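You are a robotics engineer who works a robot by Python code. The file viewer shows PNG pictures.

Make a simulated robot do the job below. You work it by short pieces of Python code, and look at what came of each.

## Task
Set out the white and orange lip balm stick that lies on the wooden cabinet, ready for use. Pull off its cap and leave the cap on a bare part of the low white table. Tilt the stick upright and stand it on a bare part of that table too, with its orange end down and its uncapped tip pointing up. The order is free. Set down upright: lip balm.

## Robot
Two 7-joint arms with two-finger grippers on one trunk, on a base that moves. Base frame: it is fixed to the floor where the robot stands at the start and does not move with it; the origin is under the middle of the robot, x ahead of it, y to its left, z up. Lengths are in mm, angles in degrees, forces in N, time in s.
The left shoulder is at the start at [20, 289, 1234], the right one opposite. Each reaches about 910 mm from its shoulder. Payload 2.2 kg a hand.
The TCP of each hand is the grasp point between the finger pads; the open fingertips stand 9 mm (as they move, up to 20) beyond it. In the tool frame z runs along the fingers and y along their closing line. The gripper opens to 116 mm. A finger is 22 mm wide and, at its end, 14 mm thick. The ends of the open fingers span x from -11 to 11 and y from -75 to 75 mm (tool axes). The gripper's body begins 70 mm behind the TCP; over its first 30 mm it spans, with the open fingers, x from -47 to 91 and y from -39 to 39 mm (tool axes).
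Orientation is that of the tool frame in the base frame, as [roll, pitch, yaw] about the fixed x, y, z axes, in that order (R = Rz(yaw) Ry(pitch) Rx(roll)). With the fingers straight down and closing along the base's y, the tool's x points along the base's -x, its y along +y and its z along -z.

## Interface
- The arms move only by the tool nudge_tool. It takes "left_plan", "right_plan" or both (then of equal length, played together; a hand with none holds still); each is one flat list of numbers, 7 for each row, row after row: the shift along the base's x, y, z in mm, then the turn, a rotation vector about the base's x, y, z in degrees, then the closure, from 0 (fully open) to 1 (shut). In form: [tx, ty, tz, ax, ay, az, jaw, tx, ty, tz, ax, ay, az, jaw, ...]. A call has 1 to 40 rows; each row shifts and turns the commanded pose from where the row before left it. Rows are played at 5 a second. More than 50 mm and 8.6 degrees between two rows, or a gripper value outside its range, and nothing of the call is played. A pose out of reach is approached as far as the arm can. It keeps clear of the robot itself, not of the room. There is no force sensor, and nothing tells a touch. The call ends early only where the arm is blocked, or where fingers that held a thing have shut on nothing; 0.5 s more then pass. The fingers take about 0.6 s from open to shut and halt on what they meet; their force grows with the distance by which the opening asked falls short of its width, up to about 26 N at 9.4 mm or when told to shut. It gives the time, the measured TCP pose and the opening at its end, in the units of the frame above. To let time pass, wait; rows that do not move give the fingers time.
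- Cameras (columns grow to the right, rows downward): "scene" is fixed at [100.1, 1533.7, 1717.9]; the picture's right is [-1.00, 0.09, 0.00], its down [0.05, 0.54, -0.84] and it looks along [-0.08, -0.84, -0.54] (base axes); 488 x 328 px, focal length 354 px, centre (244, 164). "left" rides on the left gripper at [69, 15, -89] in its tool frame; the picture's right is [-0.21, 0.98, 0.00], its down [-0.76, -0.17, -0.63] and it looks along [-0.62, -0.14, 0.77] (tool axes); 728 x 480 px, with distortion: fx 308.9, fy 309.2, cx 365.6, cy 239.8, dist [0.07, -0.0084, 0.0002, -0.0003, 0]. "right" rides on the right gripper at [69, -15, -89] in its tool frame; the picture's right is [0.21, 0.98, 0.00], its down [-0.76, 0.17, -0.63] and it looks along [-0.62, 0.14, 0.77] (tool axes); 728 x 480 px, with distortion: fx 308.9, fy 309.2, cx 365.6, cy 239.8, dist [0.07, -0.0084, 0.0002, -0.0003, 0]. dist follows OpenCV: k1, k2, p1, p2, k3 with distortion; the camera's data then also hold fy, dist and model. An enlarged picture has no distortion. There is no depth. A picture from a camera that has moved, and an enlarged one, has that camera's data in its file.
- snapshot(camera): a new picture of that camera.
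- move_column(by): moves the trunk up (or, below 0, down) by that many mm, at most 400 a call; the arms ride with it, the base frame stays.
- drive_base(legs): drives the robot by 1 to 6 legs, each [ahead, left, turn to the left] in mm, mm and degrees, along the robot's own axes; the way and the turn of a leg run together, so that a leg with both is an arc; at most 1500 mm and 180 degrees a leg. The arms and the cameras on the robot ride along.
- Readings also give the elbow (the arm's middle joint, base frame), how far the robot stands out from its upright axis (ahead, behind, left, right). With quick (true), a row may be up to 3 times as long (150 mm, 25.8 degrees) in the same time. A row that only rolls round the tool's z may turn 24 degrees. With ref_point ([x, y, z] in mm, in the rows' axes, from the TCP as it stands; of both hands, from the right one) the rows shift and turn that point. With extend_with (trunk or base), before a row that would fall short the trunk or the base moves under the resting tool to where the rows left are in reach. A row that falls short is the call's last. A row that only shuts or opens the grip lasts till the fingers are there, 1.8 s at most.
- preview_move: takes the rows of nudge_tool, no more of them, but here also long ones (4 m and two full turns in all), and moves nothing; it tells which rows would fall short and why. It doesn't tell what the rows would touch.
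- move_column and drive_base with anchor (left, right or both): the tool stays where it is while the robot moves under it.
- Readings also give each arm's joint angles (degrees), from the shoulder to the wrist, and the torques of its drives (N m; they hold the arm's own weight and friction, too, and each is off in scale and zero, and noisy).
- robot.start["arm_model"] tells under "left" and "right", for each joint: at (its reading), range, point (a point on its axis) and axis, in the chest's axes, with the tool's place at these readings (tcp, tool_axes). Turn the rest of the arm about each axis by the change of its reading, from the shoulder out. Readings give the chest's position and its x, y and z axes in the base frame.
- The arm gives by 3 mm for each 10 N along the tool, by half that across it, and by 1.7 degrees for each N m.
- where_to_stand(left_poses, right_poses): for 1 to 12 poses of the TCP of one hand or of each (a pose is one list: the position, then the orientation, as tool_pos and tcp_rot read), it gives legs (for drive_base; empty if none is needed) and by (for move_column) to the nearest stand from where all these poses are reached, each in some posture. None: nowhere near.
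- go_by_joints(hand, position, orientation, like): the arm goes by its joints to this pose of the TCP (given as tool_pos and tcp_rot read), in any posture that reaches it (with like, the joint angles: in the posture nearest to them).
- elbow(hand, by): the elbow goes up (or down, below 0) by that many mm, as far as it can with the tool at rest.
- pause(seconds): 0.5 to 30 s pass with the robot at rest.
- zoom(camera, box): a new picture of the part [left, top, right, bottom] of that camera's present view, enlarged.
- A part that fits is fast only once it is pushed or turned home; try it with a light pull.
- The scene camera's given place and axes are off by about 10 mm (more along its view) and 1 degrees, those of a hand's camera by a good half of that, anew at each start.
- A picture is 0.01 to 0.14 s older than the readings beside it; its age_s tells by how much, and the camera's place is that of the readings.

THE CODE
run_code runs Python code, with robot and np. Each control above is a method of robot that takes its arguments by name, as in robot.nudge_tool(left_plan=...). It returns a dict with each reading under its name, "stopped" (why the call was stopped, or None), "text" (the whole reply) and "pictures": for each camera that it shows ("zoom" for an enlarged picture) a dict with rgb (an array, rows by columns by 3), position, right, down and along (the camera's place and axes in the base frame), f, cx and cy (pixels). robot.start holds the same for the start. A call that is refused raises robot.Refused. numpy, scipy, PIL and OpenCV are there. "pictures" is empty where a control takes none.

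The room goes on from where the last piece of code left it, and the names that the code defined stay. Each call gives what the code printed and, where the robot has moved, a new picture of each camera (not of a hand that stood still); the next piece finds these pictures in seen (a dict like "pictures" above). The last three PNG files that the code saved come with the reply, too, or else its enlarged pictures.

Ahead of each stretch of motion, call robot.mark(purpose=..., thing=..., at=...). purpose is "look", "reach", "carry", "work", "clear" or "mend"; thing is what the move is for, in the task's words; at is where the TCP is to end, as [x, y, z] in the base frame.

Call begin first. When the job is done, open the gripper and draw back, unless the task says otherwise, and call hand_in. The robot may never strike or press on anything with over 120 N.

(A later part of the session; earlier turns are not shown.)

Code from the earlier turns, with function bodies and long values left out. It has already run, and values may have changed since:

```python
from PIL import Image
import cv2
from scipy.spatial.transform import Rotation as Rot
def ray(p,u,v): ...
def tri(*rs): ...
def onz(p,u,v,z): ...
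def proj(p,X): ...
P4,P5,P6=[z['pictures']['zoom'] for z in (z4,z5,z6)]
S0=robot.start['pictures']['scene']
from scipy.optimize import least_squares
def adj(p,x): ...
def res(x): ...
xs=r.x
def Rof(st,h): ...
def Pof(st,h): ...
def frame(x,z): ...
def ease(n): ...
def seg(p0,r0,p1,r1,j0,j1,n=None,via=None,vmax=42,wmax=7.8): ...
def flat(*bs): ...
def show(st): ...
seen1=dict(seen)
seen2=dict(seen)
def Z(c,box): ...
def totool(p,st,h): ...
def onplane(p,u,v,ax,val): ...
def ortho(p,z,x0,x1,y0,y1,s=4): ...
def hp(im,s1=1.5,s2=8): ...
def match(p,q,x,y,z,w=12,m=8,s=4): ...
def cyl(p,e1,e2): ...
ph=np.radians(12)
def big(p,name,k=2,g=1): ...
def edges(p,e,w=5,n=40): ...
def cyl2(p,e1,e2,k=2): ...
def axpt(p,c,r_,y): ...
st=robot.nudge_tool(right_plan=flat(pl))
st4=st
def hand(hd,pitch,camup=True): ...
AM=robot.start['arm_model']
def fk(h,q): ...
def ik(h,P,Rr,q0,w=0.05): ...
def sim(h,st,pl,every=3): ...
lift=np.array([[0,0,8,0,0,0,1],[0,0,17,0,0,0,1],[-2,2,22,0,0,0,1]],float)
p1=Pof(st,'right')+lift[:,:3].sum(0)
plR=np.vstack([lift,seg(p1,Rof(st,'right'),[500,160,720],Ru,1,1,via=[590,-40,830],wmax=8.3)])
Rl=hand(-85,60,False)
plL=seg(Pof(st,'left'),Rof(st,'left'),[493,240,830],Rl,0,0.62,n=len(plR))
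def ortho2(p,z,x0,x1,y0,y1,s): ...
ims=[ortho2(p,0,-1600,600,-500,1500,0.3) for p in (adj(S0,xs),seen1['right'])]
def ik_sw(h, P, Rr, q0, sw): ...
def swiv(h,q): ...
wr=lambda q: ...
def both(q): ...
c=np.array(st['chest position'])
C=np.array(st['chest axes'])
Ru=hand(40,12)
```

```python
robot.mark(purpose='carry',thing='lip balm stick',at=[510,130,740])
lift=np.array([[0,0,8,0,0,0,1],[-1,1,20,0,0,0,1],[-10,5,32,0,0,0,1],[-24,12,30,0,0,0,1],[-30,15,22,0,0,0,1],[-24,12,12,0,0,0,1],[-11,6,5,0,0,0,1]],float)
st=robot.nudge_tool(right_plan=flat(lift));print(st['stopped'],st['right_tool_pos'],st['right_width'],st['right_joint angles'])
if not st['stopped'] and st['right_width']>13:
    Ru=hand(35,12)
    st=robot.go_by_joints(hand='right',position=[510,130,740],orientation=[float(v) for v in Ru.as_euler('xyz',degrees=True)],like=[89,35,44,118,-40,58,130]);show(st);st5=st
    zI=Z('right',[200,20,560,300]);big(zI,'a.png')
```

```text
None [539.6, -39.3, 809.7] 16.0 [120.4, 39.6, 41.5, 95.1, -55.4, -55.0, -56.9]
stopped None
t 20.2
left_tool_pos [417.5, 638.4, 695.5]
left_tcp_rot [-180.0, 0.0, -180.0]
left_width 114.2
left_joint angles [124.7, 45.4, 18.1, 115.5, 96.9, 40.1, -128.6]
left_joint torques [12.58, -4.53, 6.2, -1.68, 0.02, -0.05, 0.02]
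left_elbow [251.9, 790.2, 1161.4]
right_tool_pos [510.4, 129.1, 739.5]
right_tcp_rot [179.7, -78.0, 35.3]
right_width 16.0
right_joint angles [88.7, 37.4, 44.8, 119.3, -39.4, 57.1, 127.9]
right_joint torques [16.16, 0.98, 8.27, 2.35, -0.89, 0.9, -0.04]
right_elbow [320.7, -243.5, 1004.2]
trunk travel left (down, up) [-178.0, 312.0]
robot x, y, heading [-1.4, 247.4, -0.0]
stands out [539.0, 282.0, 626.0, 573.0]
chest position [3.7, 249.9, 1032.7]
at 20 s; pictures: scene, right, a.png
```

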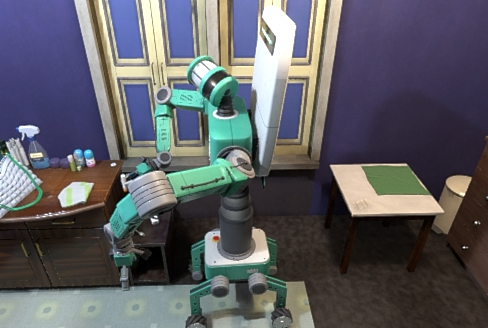

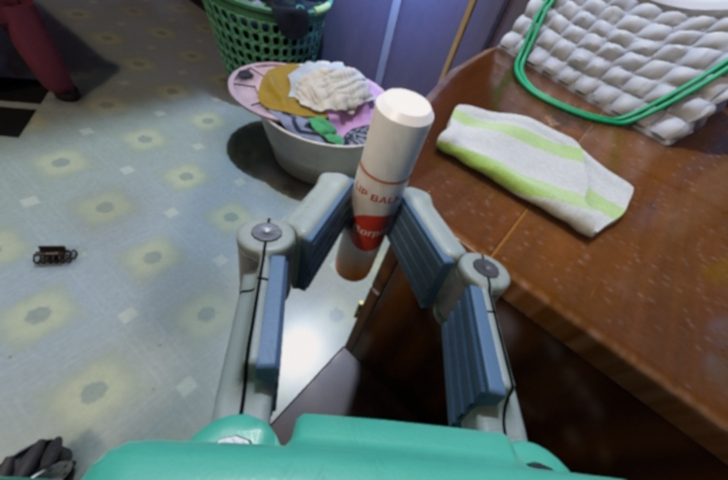

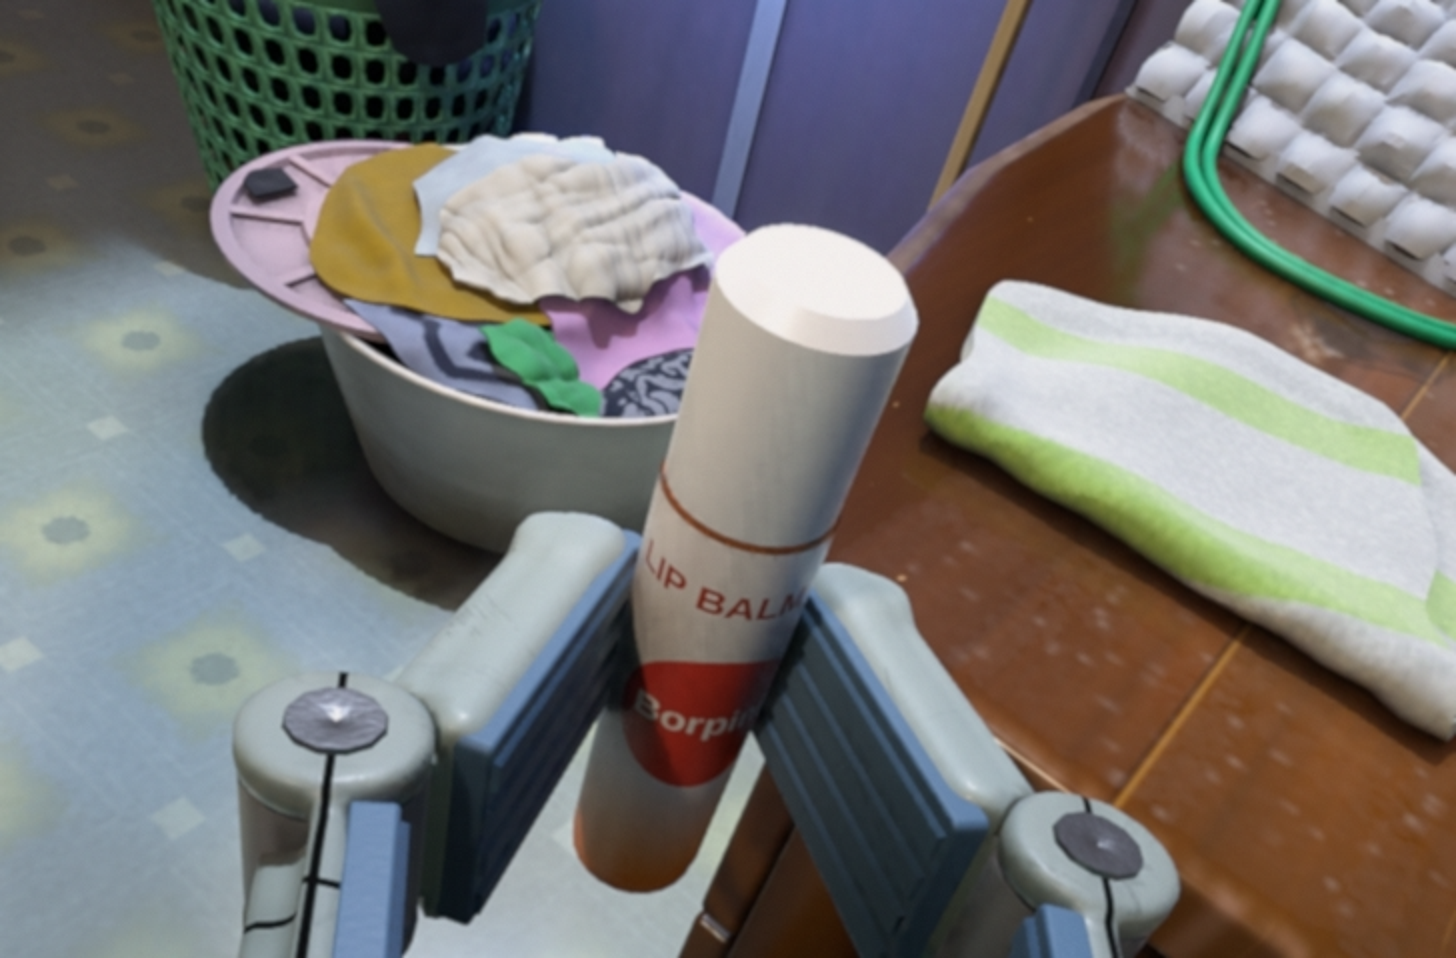

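```python
ps=(adj(seen['scene'],xs),seen1['right'],seen2['right'],st4['pictures']['right'] if 'right' in st4['pictures'] else seen2['right'])
ims=[ortho2(p,0,-1200,400,-100,1200,0.45) for p in ps]
for im in ims:
    im[:]=(255*(im/255)**0.6).astype(np.uint8)
    cv2.circle(im,(int((-330+1200)*.45),int((1200-480)*.45)),int(366*.45),(255,0,0),1)
Image.fromarray(np.vstack([np.hstack(ims[:2]),np.hstack(ims[2:])])).save('a.png')
im=ortho2(adj(P4,xs),480,-1200,-550,-350,250,1.4)
for x in range(-1200,-550,100): cv2.line(im,(int((x+1200)*1.4),0),(int((x+1200)*1.4),900),(0,0,255),1);cv2.putText(im,str(x),(int((x+1200)*1.4),15),0,0.5,(255,255,0))
for y in range(-300,250,100): cv2.line(im,(0,int((250-y)*1.4)),(1000,int((250-y)*1.4)),(0,0,255),1);cv2.putText(im,str(y),(0,int((250-y)*1.4)),0,0.5,(255,255,0))
Image.fromarray(im).save('b.png')
```

```text
at 20 s; pictures: a.png, b.png
```

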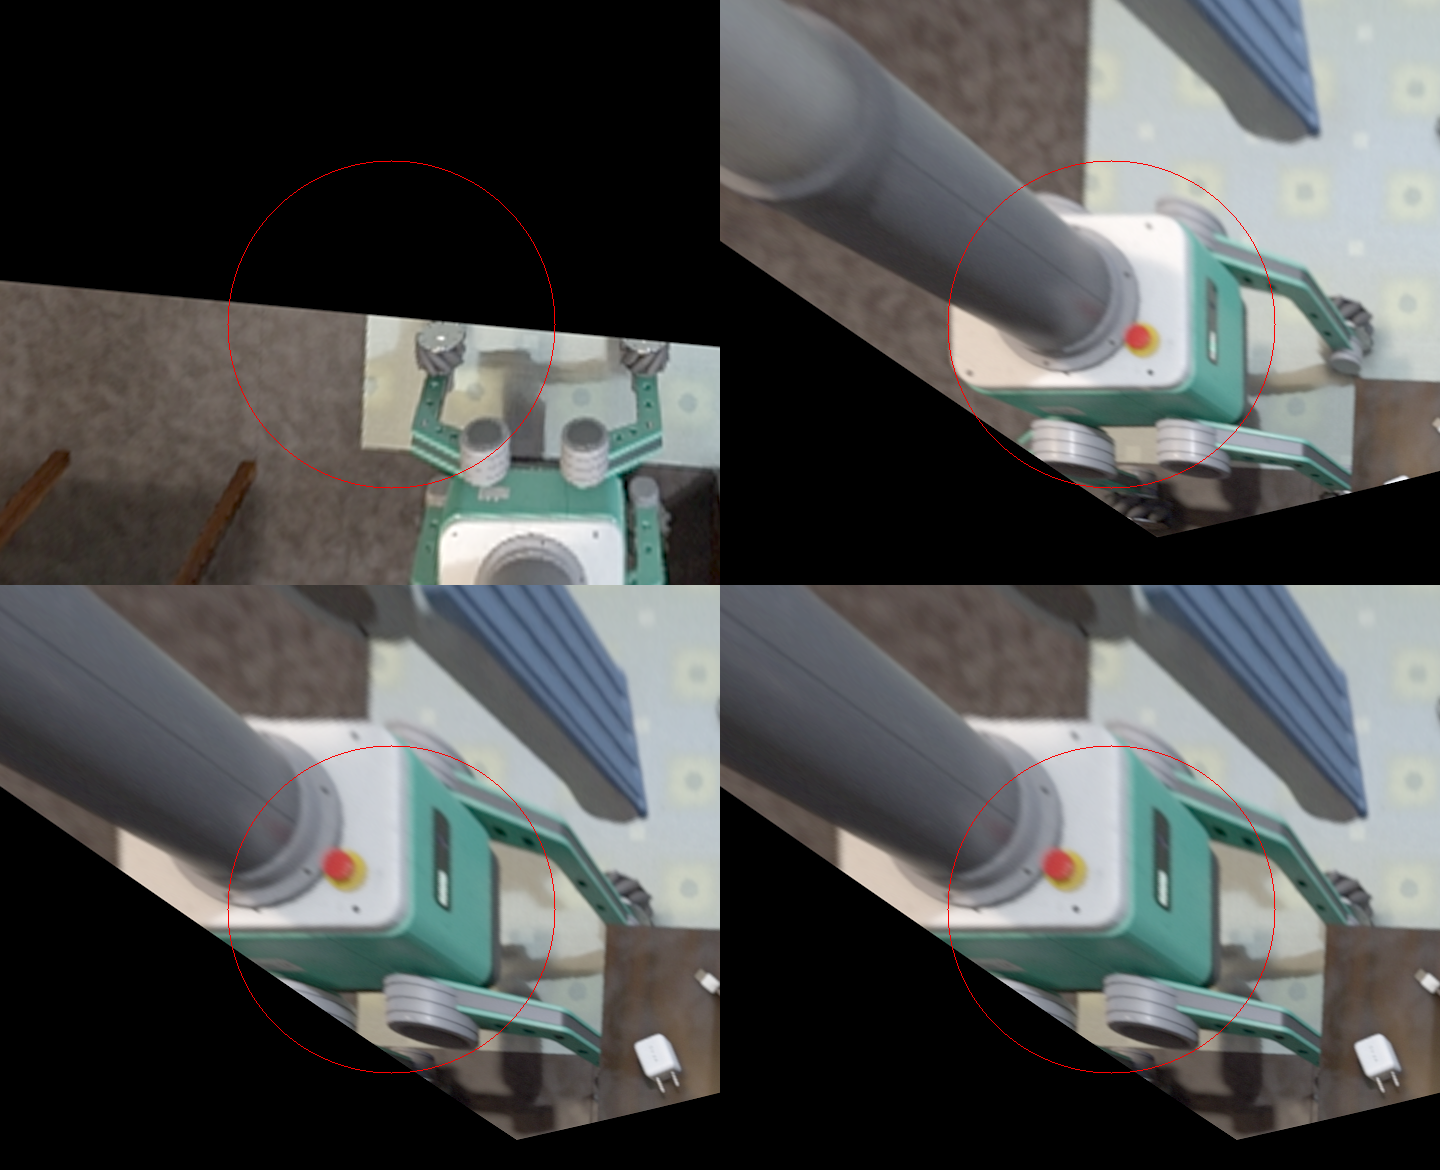

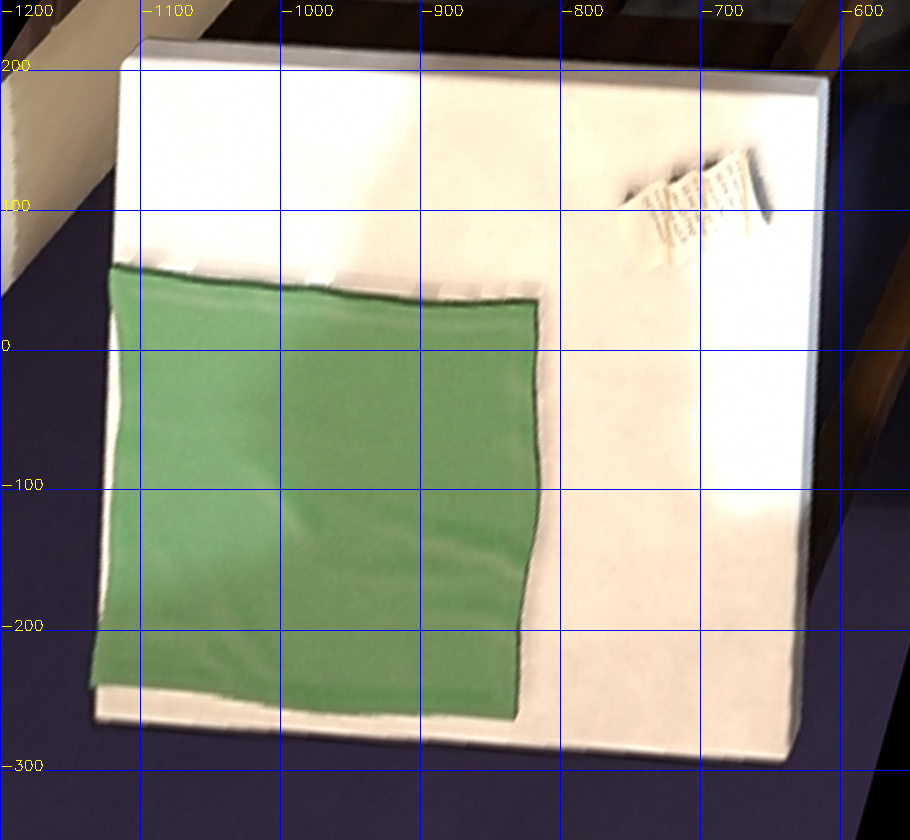

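```python
robot.mark(purpose='carry',thing='lip balm stick',at=[-807,99,740])
st=robot.drive_base(legs=[[-369,253,0],[0,0,-126],[70,0,0]]);show(st);st6=st
```

```text
stopped None
t 29.2
left_tool_pos [-341.8, -115.6, 693.7]
left_tcp_rot [-179.9, -0.1, 54.0]
left_width 114.2
left_joint angles [124.7, 45.4, 18.1, 115.5, 96.9, 40.1, -128.6]
left_joint torques [12.66, -5.05, 6.05, -1.37, -0.11, 0.0, 0.03]
left_elbow [-125.6, -73.5, 1159.1]
right_tool_pos [-806.6, 110.2, 740.3]
right_tcp_rot [179.6, -78.0, -90.8]
right_width 16.0
right_joint angles [88.7, 37.6, 44.8, 119.3, -39.4, 56.9, 127.9]
right_joint torques [16.62, 0.1, 7.83, 2.46, -0.73, 0.85, -0.07]
right_elbow [-998.6, 479.8, 1003.2]
trunk travel left (down, up) [-177.0, 313.0]
robot x, y, heading [-408.2, 449.8, -126.0]
stands out [539.0, 296.0, 626.0, 573.0]
chest position [-411.9, 447.8, 1033.0]
at 29 s; pictures: scene, right, left
```

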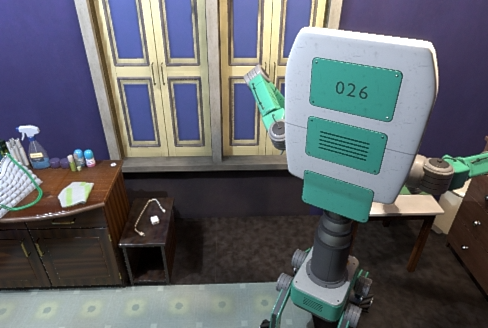

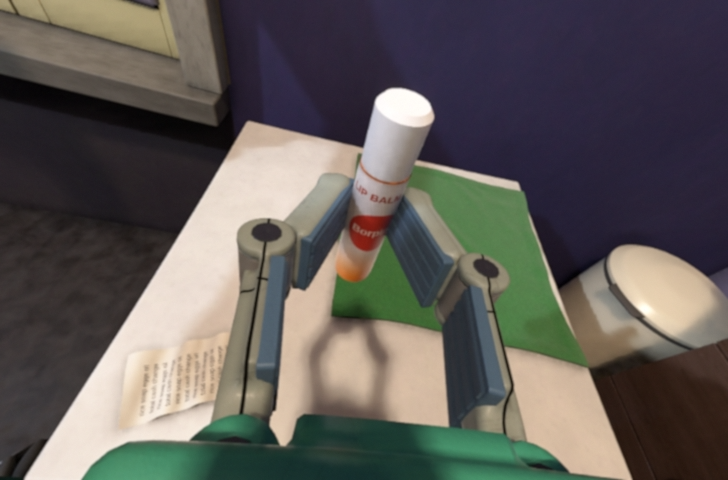

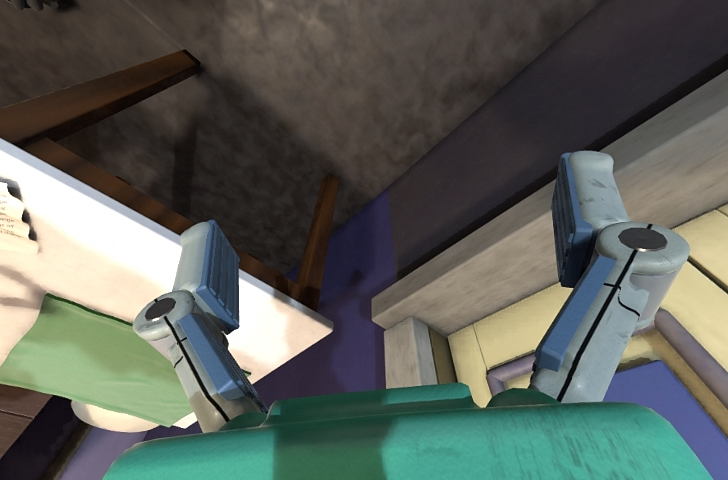

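```python
seen6=dict(seen);L6=seen['left'];R6=seen['right']
print('corner',tri(ray(L6,333,329),ray(R6,248,122)),'cloth',tri(ray(L6,47,293),ray(R6,333,316)),'paper',tri(ray(L6,36,254),ray(R6,127,354)))
zJ=Z('right',[110,290,360,455]);zK=Z('left',[0,170,210,310]);zK2=Z('left',[270,280,400,366]);zJ2=Z('right',[200,90,380,209])
zM=Z('right',[200,20,560,300])
big(zJ,'a.png');big(zK,'b.png');Image.fromarray(np.hstack([zK2['rgb'][:478],zJ2['rgb'][:478]])).save('c.png')
```

```text
corner (array([-641.4, -313.7,  487.5]), [0.8, 0.8]) cloth (array([-820.8,   28.3,  489.2]), [1.5, 1.5]) paper (array([-665.1,   64.7,  530.6]), [32.6, 32.6])
at 29 s; pictures: a.png, b.png, c.png
```

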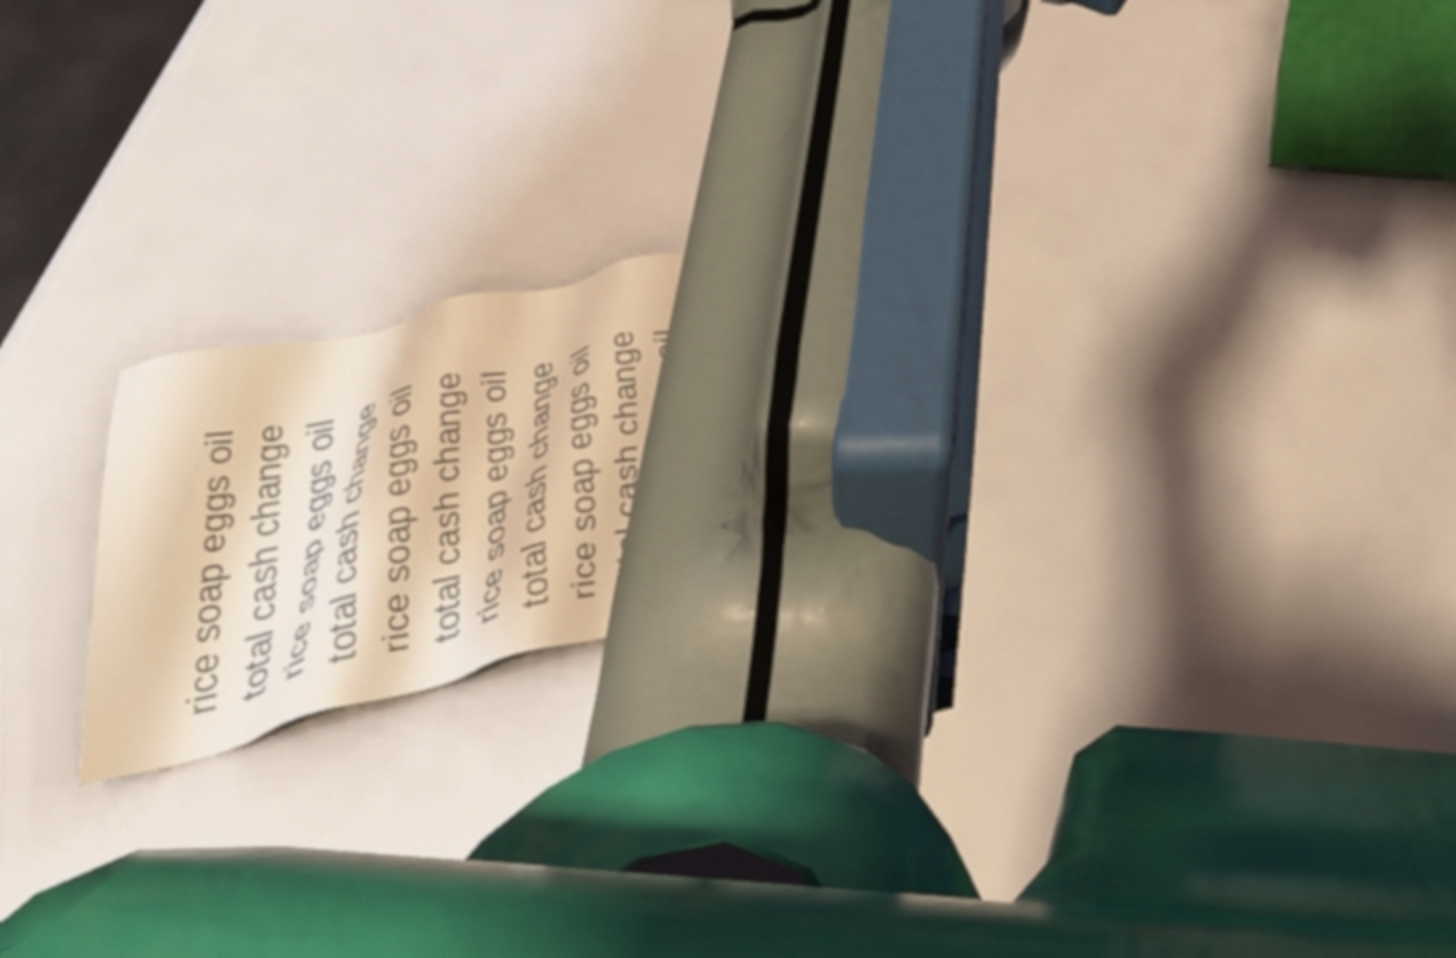

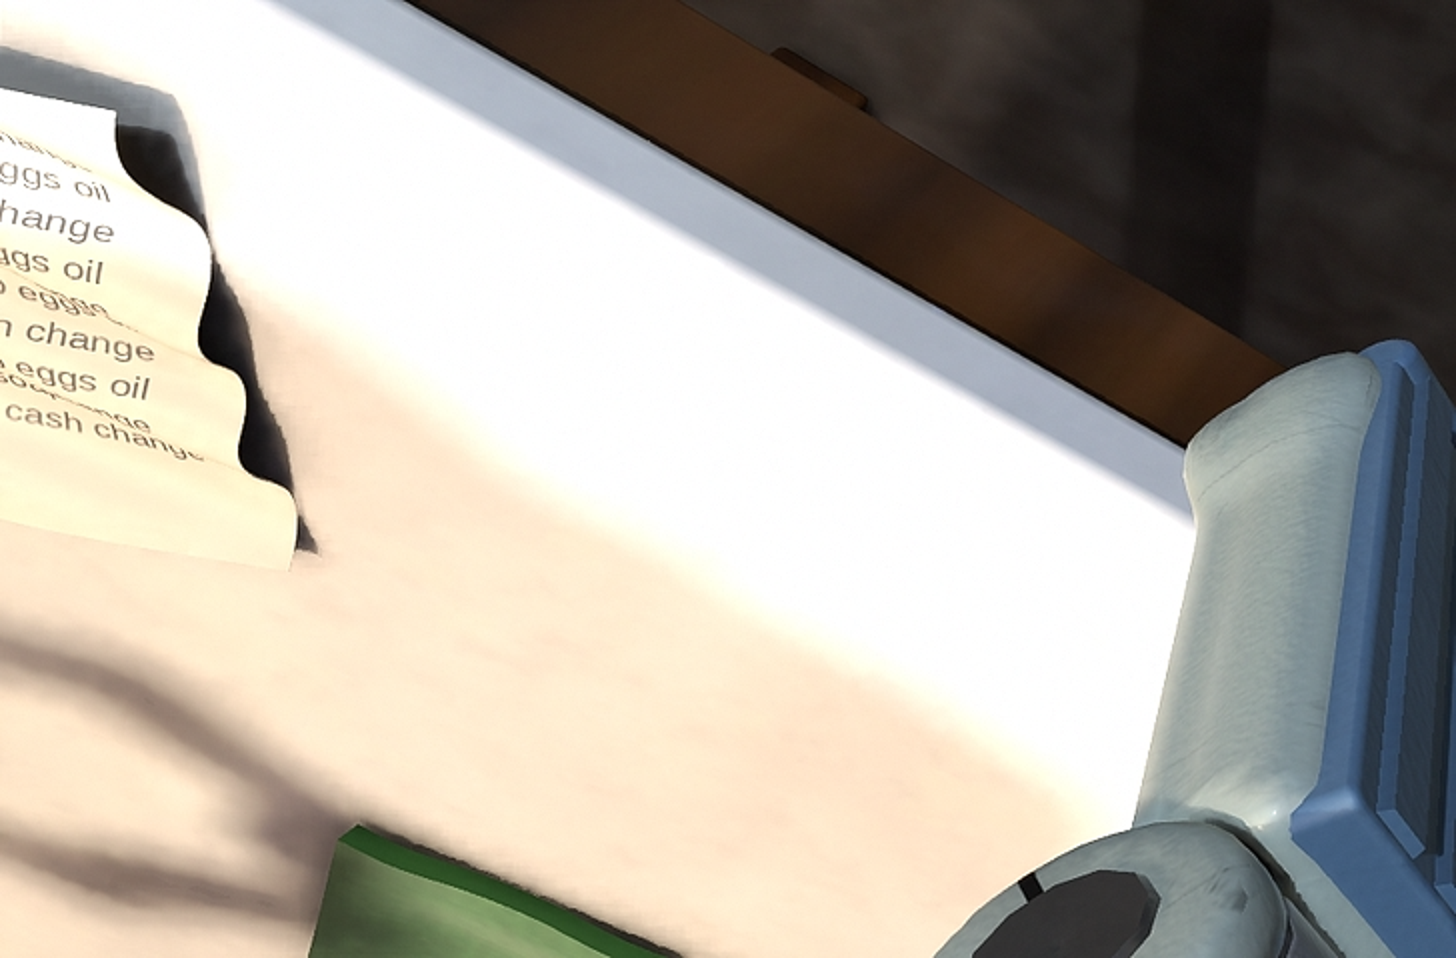

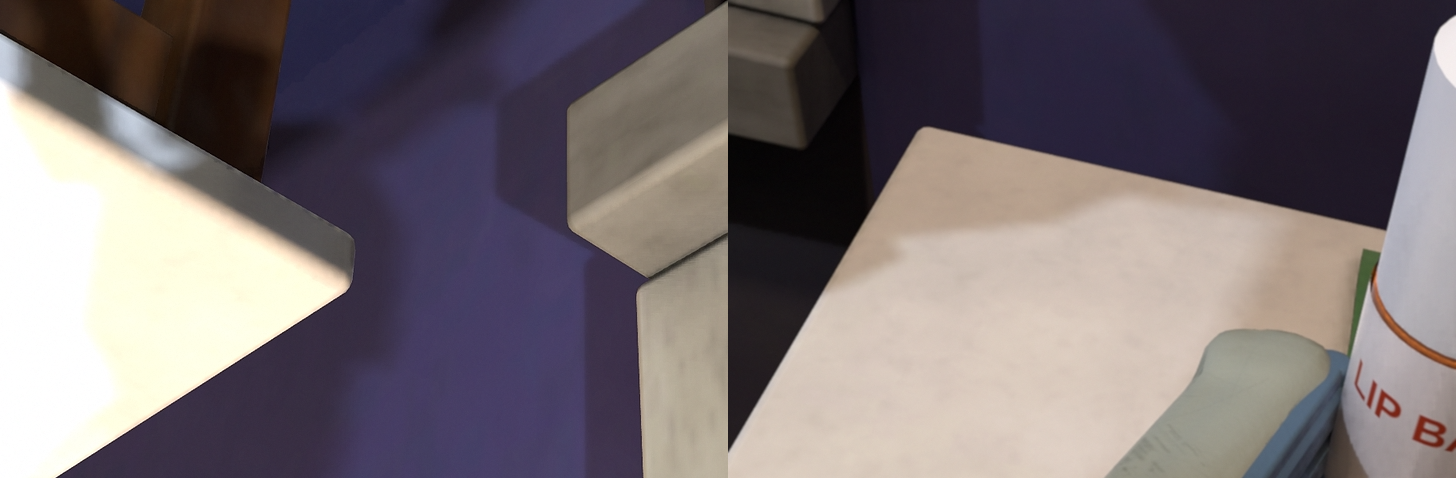

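```python
print(tri(ray(zJ,121/2,371/2),ray(zK,115/2,112/2)),tri(ray(zJ,1270/2,163/2),ray(zK,338/2,839/2)),tri(ray(zJ2,922-728,126),ray(zK2,349,289)))
robot.mark(purpose='carry',thing='lip balm stick',at=[-807,110,610])
st=robot.move_column(by=-130);show(st);st7=st
zN=Z('right',[200,20,560,300])
Pr=Pof(st,'right');Rr=Rof(st,'right')
a_t=np.array([np.cos(ph),0,-np.sin(ph)]);n_t=np.array([np.sin(ph),0,np.cos(ph)])
seam=Pr+Rr.apply(13.7*n_t+22*a_t);print('seam',seam)
for hd,pt in ((-60,60),(-55,63),(-50,63)):
    Rl=hand(-126+hd,pt,False);zl=Rl.as_matrix()[:,2]
    Pc=seam+[0,0,10]-19.2*zl
    pl=seg(Pof(st,'left'),Rof(st,'left'),Pc-50*zl,Rl,0,0.62,via=Pc+[200,-40,110]);pl2=seg(Pc-50*zl,Rl,Pc,Rl,.62,.62,n=3);pl3=seg(Pc,Rl,Pc+[0,0,45],Rl,1,1,n=3)
    print(hd,pt);sim('left',st,np.vstack([pl,pl2,pl3]),4)
    print(robot.preview_move(left_plan=flat(pl,pl2,pl3))['text'])
big(zN,'a.png')
```

```text
(array([-642.8,   86.9,  497. ]), [0.6, 0.6]) (array([-818.5,   29.1,  493.2]), [0.6, 0.6]) (array([-641.8, -313. ,  491.2]), [0.1, 0.1])
stopped None
t 31.5
left_tool_pos [-340.7, -116.1, 565.4]
left_tcp_rot [-179.9, -0.1, 54.0]
left_width 114.2
left_joint angles [124.8, 45.4, 18.1, 115.5, 97.0, 40.2, -128.7]
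left_joint torques [12.32, -5.03, 6.3, -1.61, -0.1, -0.07, 0.05]
left_elbow [-119.0, -71.4, 1029.1]
right_tool_pos [-807.0, 110.0, 611.3]
right_tcp_rot [179.6, -78.0, -90.6]
right_width 16.0
right_joint angles [88.8, 37.6, 44.9, 119.3, -39.4, 56.8, 127.9]
right_joint torques [15.92, 0.19, 7.84, 2.31, -0.88, 0.9, 0.01]
right_elbow [-998.9, 481.6, 875.9]
trunk travel left (down, up) [-47.0, 443.0]
robot x, y, heading [-408.2, 449.8, -126.0]
stands out [539.0, 296.0, 626.0, 574.0]
chest position [-411.8, 448.4, 903.4]
seam [-807.20507841   96.30160684  633.30004472]
-60 60
0 [-358. -104.  579.] [ 125.   44.   20.  116.   98.   40. -129.] 0.0 elbow [-130.  -69. 1036.] low [-266.  -60.  647.]
4 [-465.  -38.  651.] [ 129.   34.   31.  123.   99.   40. -125.] 0.0 elbow [-186.  -53. 1081.] low [-358.  -13.  707.]
8 [-593.   29.  707.] [ 128.   21.   46.  118.  102.   38. -128.] 0.0 elbow [-268.  -31. 1101.] low [-476.   24.  745.]
12 [-704.   74.  719.] [ 122.   11.   54.  106.  100.   35. -139.] 0.0 elbow [-341.  -15. 1080.] low [-589.   38.  742.]
16 [-773.   93.  703.] [ 115.    4.   57.   96.   99.   32. -151.] 0.0 elbow [-386.   -8. 1042.] low [-655.  126.  718.]
20 [-798.   95.  673.] [ 110.    0.   56.   90.   98.   31. -152.] 0.0 elbow [-4.110e+02 -1.000e+00  1.015e+03] low [-680.  128.  688.]
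22 [-798.   95.  705.] [ 113.    2.   59.   90.  102.   34. -155.] 0.0 elbow [-402.   -2. 1030.] low [-680.  128.  720.]
every row is in reach
-55 63
0 [-358. -104.  579.] [ 125.   44.   20.  116.   98.   40. -128.] 0.0 elbow [-131.  -69. 1036.] low [-266.  -60.  648.]
4 [-465.  -38.  651.] [ 129.   33.   32.  122.  100.   41. -123.] 0.0 elbow [-191.  -53. 1082.] low [-359.  -11.  709.]
8 [-594.   31.  708.] [ 128.   20.   46.  117.  103.   40. -126.] 0.0 elbow [-276.  -27. 1104.] low [-478.   31.  750.]
12 [-706.   76.  720.] [ 123.    8.   54.  105.  103.   38. -136.] 0.0 elbow [-352.   -6. 1085.] low [-590.   48.  749.]
16 [-776.   96.  705.] [ 116.    2.   57.   94.  101.   35. -146.] 0.0 elbow [-398.    4. 1049.] low [-662.  139.  726.]
20 [-798.   96.  674.] [ 112.   -2.   56.   88.  100.   34. -147.] 0.0 elbow [-421.   11. 1022.] low [-685.  139.  695.]
22 [-798.   96.  705.] [ 114.   -1.   58.   89.  103.   37. -150.] 0.0 elbow [-412.   10. 1036.] low [-685.  139.  726.]
every row is in reach
-50 63
0 [-358. -104.  579.] [ 125.   44.   20.  116.   98.   40. -128.] 0.0 elbow [-131.  -69. 1036.] low [-266.  -59.  648.]
4 [-465.  -37.  651.] [ 129.   33.   31.  123.   99.   41. -122.] 0.0 elbow [-193.  -52. 1084.] low [-360.   -8.  709.]
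8 [-594.   32.  708.] [ 129.   19.   46.  117.  103.   40. -122.] 0.0 elbow [-280.  -23. 1108.] low [-479.   38.  750.]
12 [-706.   78.  720.] [ 124.    7.   53.  105.  101.   38. -130.] 0.0 elbow [-357.    2. 1091.] low [-588.   59.  749.]
16 [-776.   98.  705.] [ 118.   -0.   55.   95.   99.   35. -138.] 0.0 elbow [-404.   15. 1058.] low [-666.  151.  726.]
20 [-799.   97.  674.] [ 113.   -3.   54.   89.   98.   34. -139.] 0.0 elbow [-426.   20. 1031.] low [-689.  150.  695.]
22 [-799.   97.  705.] [ 115.   -2.   57.   89.  101.   37. -141.] 0.0 elbow [-417.   19. 1045.] low [-689.  150.  726.]
every row is in reach
at 31 s; pictures: scene, right, left, a.png
```

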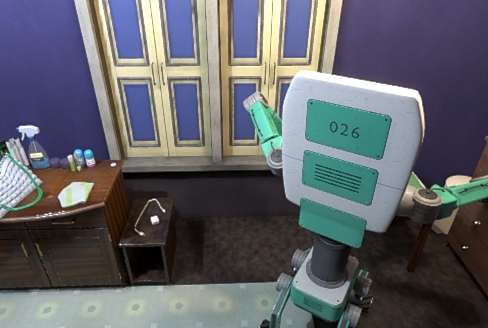

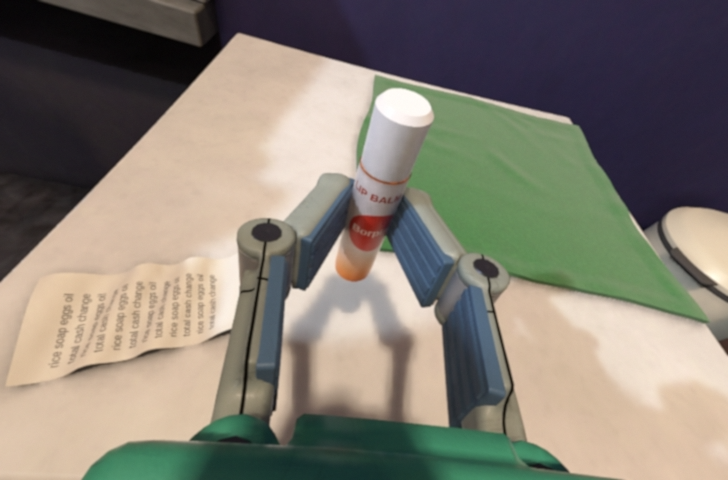

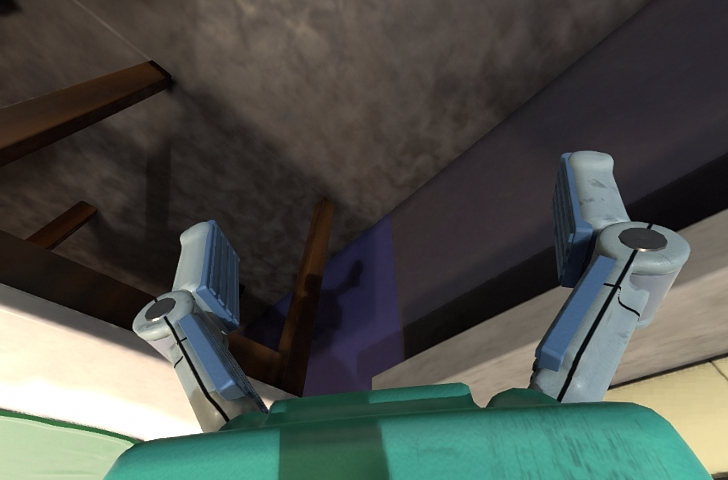

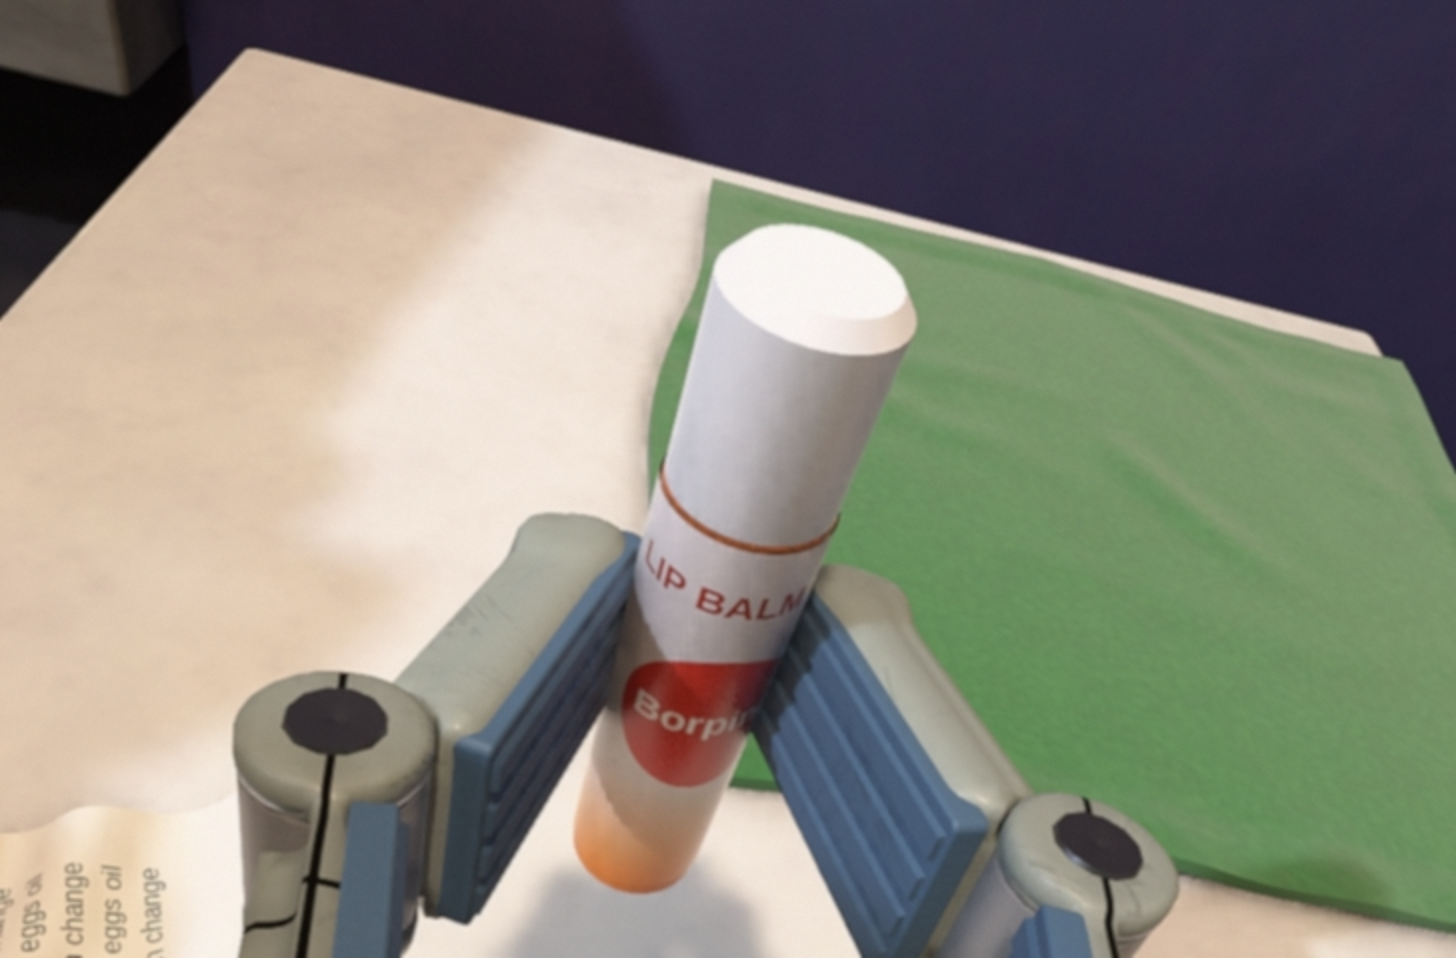

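```python
seen7=dict(seen)
zO=Z('right',[0,230,260,401])
Rl=hand(-186,60,False);zl=Rl.as_matrix()[:,2]
Pc=seam+[0,0,10]-19.2*zl
robot.mark(purpose='reach',thing='cap',at=[float(v) for v in Pc])
pl=seg(Pof(st,'left'),Rof(st,'left'),Pc-42*zl,Rl,0,0.68,via=Pc+[200,-40,80])
st=robot.nudge_tool(left_plan=flat(pl));show(st);st8=st
zP=Z('left',[190,0,550,330]);zQ=Z('right',[200,0,600,300])
big(zP,'a.png');big(zQ,'b.png')
```

```text
stopped None
t 36.0
left_tool_pos [-777.7, 95.7, 697.0]
left_tcp_rot [179.7, 30.1, -5.9]
left_width 35.5
left_joint angles [114.7, 3.7, 57.1, 96.1, 96.8, 31.5, -148.5]
left_joint torques [15.92, 2.82, 8.37, -3.82, -0.17, -0.58, 0.01]
left_elbow [-387.9, -6.7, 1038.5]
right_tool_pos [-809.6, 111.3, 610.8]
right_tcp_rot [-179.9, -78.0, -91.0]
right_width 16.0
right_joint angles [88.7, 37.5, 44.9, 119.3, -39.3, 56.9, 127.8]
right_joint torques [16.16, 0.73, 7.93, 2.31, -0.83, 0.83, -0.03]
right_elbow [-998.9, 481.6, 875.9]
left joints allow a turn about the tool's z of [20.0, -360.0]
trunk travel left (down, up) [-47.0, 443.0]
robot x, y, heading [-408.2, 449.8, -126.0]
stands out [541.0, 294.0, 361.0, 575.0]
chest position [-414.2, 448.6, 902.4]
at 36 s; pictures: scene, left, a.png, b.png
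```

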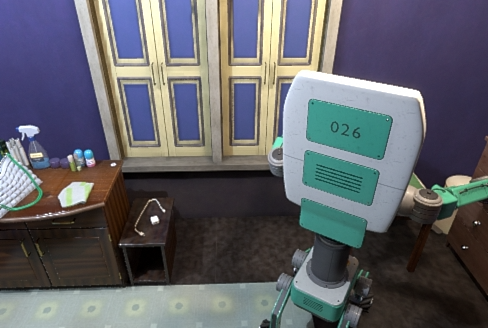

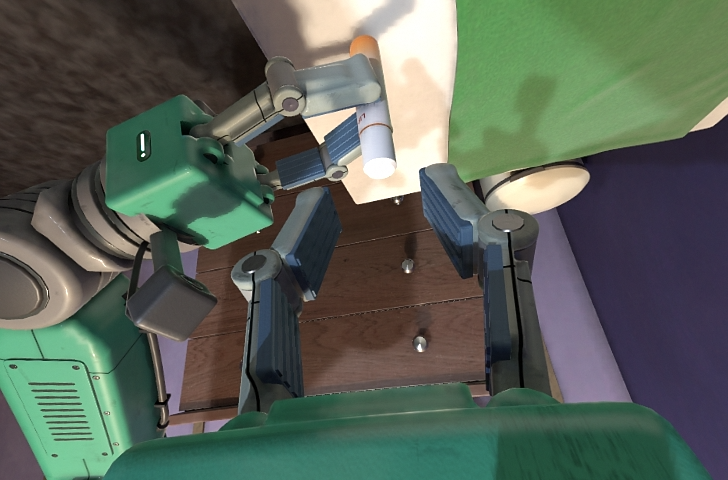

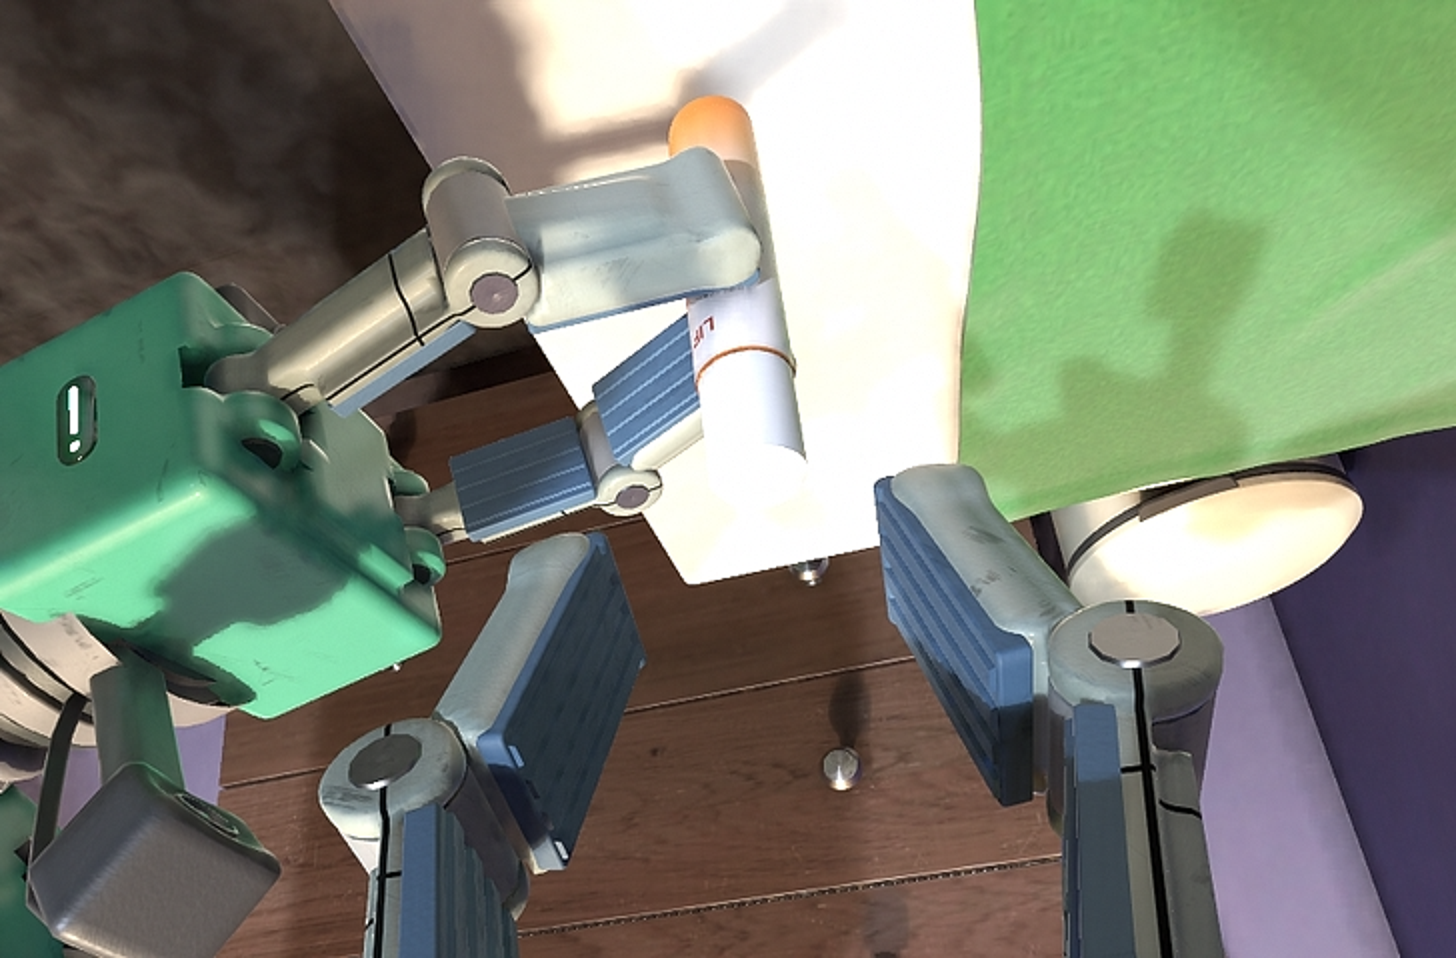

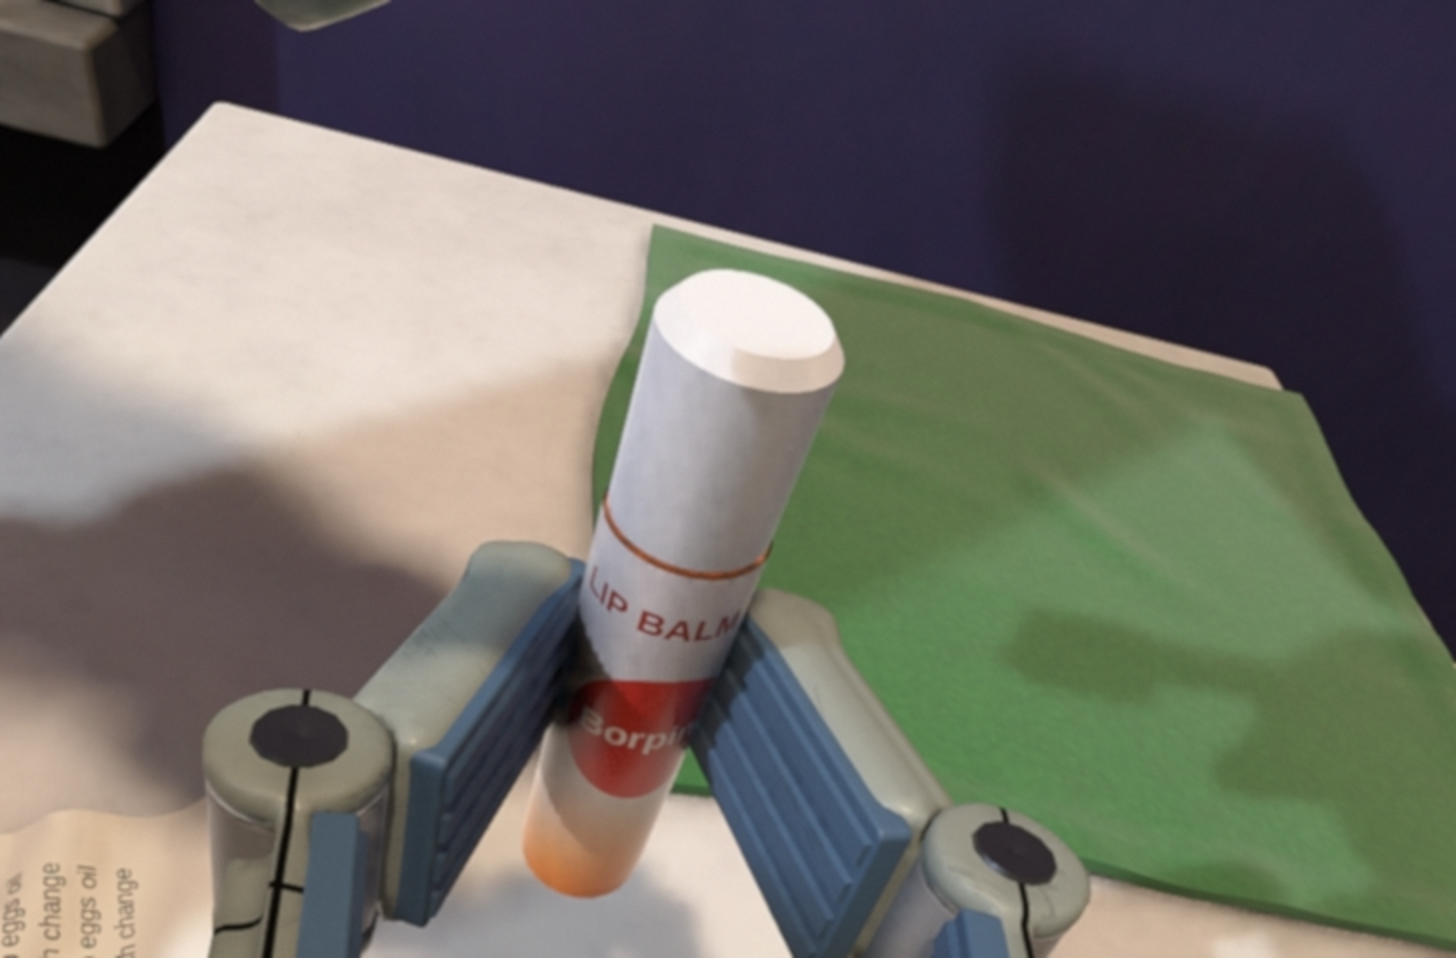

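```python
seen8=dict(seen);L8=seen['left']
def mid(p,a,b,k=2):
    o,d1=ray(p,a[0]/k,a[1]/k);_,d2=ray(p,b[0]/k,b[1]/k);d=d1+d2;return o,d/np.linalg.norm(d)
s_=tri(mid(zP,(696,385),(796,368)),mid(zQ,(604,500),(771,552)));print('seam',s_)
print('bottom',tri(mid(zP,(668,140),(753,128)),mid(zQ,(524,843),(637,862))))
print('top',tri(ray(L8,379.5,168),ray(zQ,750/2,313/2)))
Pr=Pof(st,'right');Rr=Rof(st,'right');print('model',Pr+Rr.apply(13.7*n_t+22*a_t))
cP=cyl(zP,np.array([(668,142),(707,460)])/2,np.array([(753,130),(804,450)])/2);cQ=cyl(zQ,np.array([(652,322),(525,838)])/2,np.array([(840,374),(638,860)])/2)
ax=np.cross(cP[3],cQ[3]);ax/=np.linalg.norm(ax);print('axis',ax,cP[0],cQ[0])
for p,c_ in((zP,cP),(zQ,cQ)): print('r',np.linalg.norm(np.cross(s_[0]-p['position'],ax))*np.sin(c_[2]))
tP=totool(zP,st,'left');print(tP['position'],totool(zQ,st,'right')['position'])
print(onplane(tP,606/2,537/2,0,11),onplane(tP,875/2,483/2,0,11),onplane(tP,646/2,662/2,0,-11),onplane(tP,888/2,612/2,0,-11))
print('knuckles',onplane(tP,386/2,761/2,0,14),onplane(tP,1133/2,637/2,0,14))
print('seam in left tool',Rof(st,'left').inv().apply(s_[0]-Pof(st,'left')))
print('right knuckles',tri(ray(zP,494/2,294/2),ray(zQ,299/2,735/2)),tri(ray(zP,632/2,495/2),ray(zQ,1015/2,852/2)))
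print('table corner',onz(zP,690/2,585/2,490),onz(zP,330/2,0,490),'cloth',onz(zP,975/2,0,492),onz(zP,960/2,400/2,492))
```

```text
seam (array([-810.9,   91.1,  626.3]), [0.6, 0.6])
bottom (array([-811.7,   91.8,  561.2]), [0.9, 0.9])
top (array([-809.5,   91.2,  650.3]), [1.9, 1.9])
model [-809.82369483   97.60183087  632.8000028 ]
axis [-0.00193876 -0.0071808  -0.99997234] [-0.06383073  0.01817653  0.9977952 ] [-0.00181895 -0.00662431 -0.9999764 ]
r 8.130536265525857
r 9.265232035502002
[ 68.90124695  15.67062268 -88.05946714] [ 68.89129972 -17.19519232 -88.53724744]
[ 11.  -12.5  21.6] [11.  23.8 22. ] [-11.  -12.9  22. ] [-11.   23.6  23.9]
knuckles [ 14.  -30.2 -21.4] [ 14.   41.4 -21.4]
seam in left tool [ 7.29501618  7.58249547 77.53179026]
right knuckles (array([-777.1,  124.8,  623.3]), [1.3, 1.3]) (array([-845.3,  126.1,  621. ]), [0.9, 0.9])
table corner [-1129.7   191.9   490. ] [-799.1  177.2  490. ] cloth [-855.1   23.9  492. ] [-1022.8    35.    492. ]
at 36 s; pictures: none, as the robot has not moved
```

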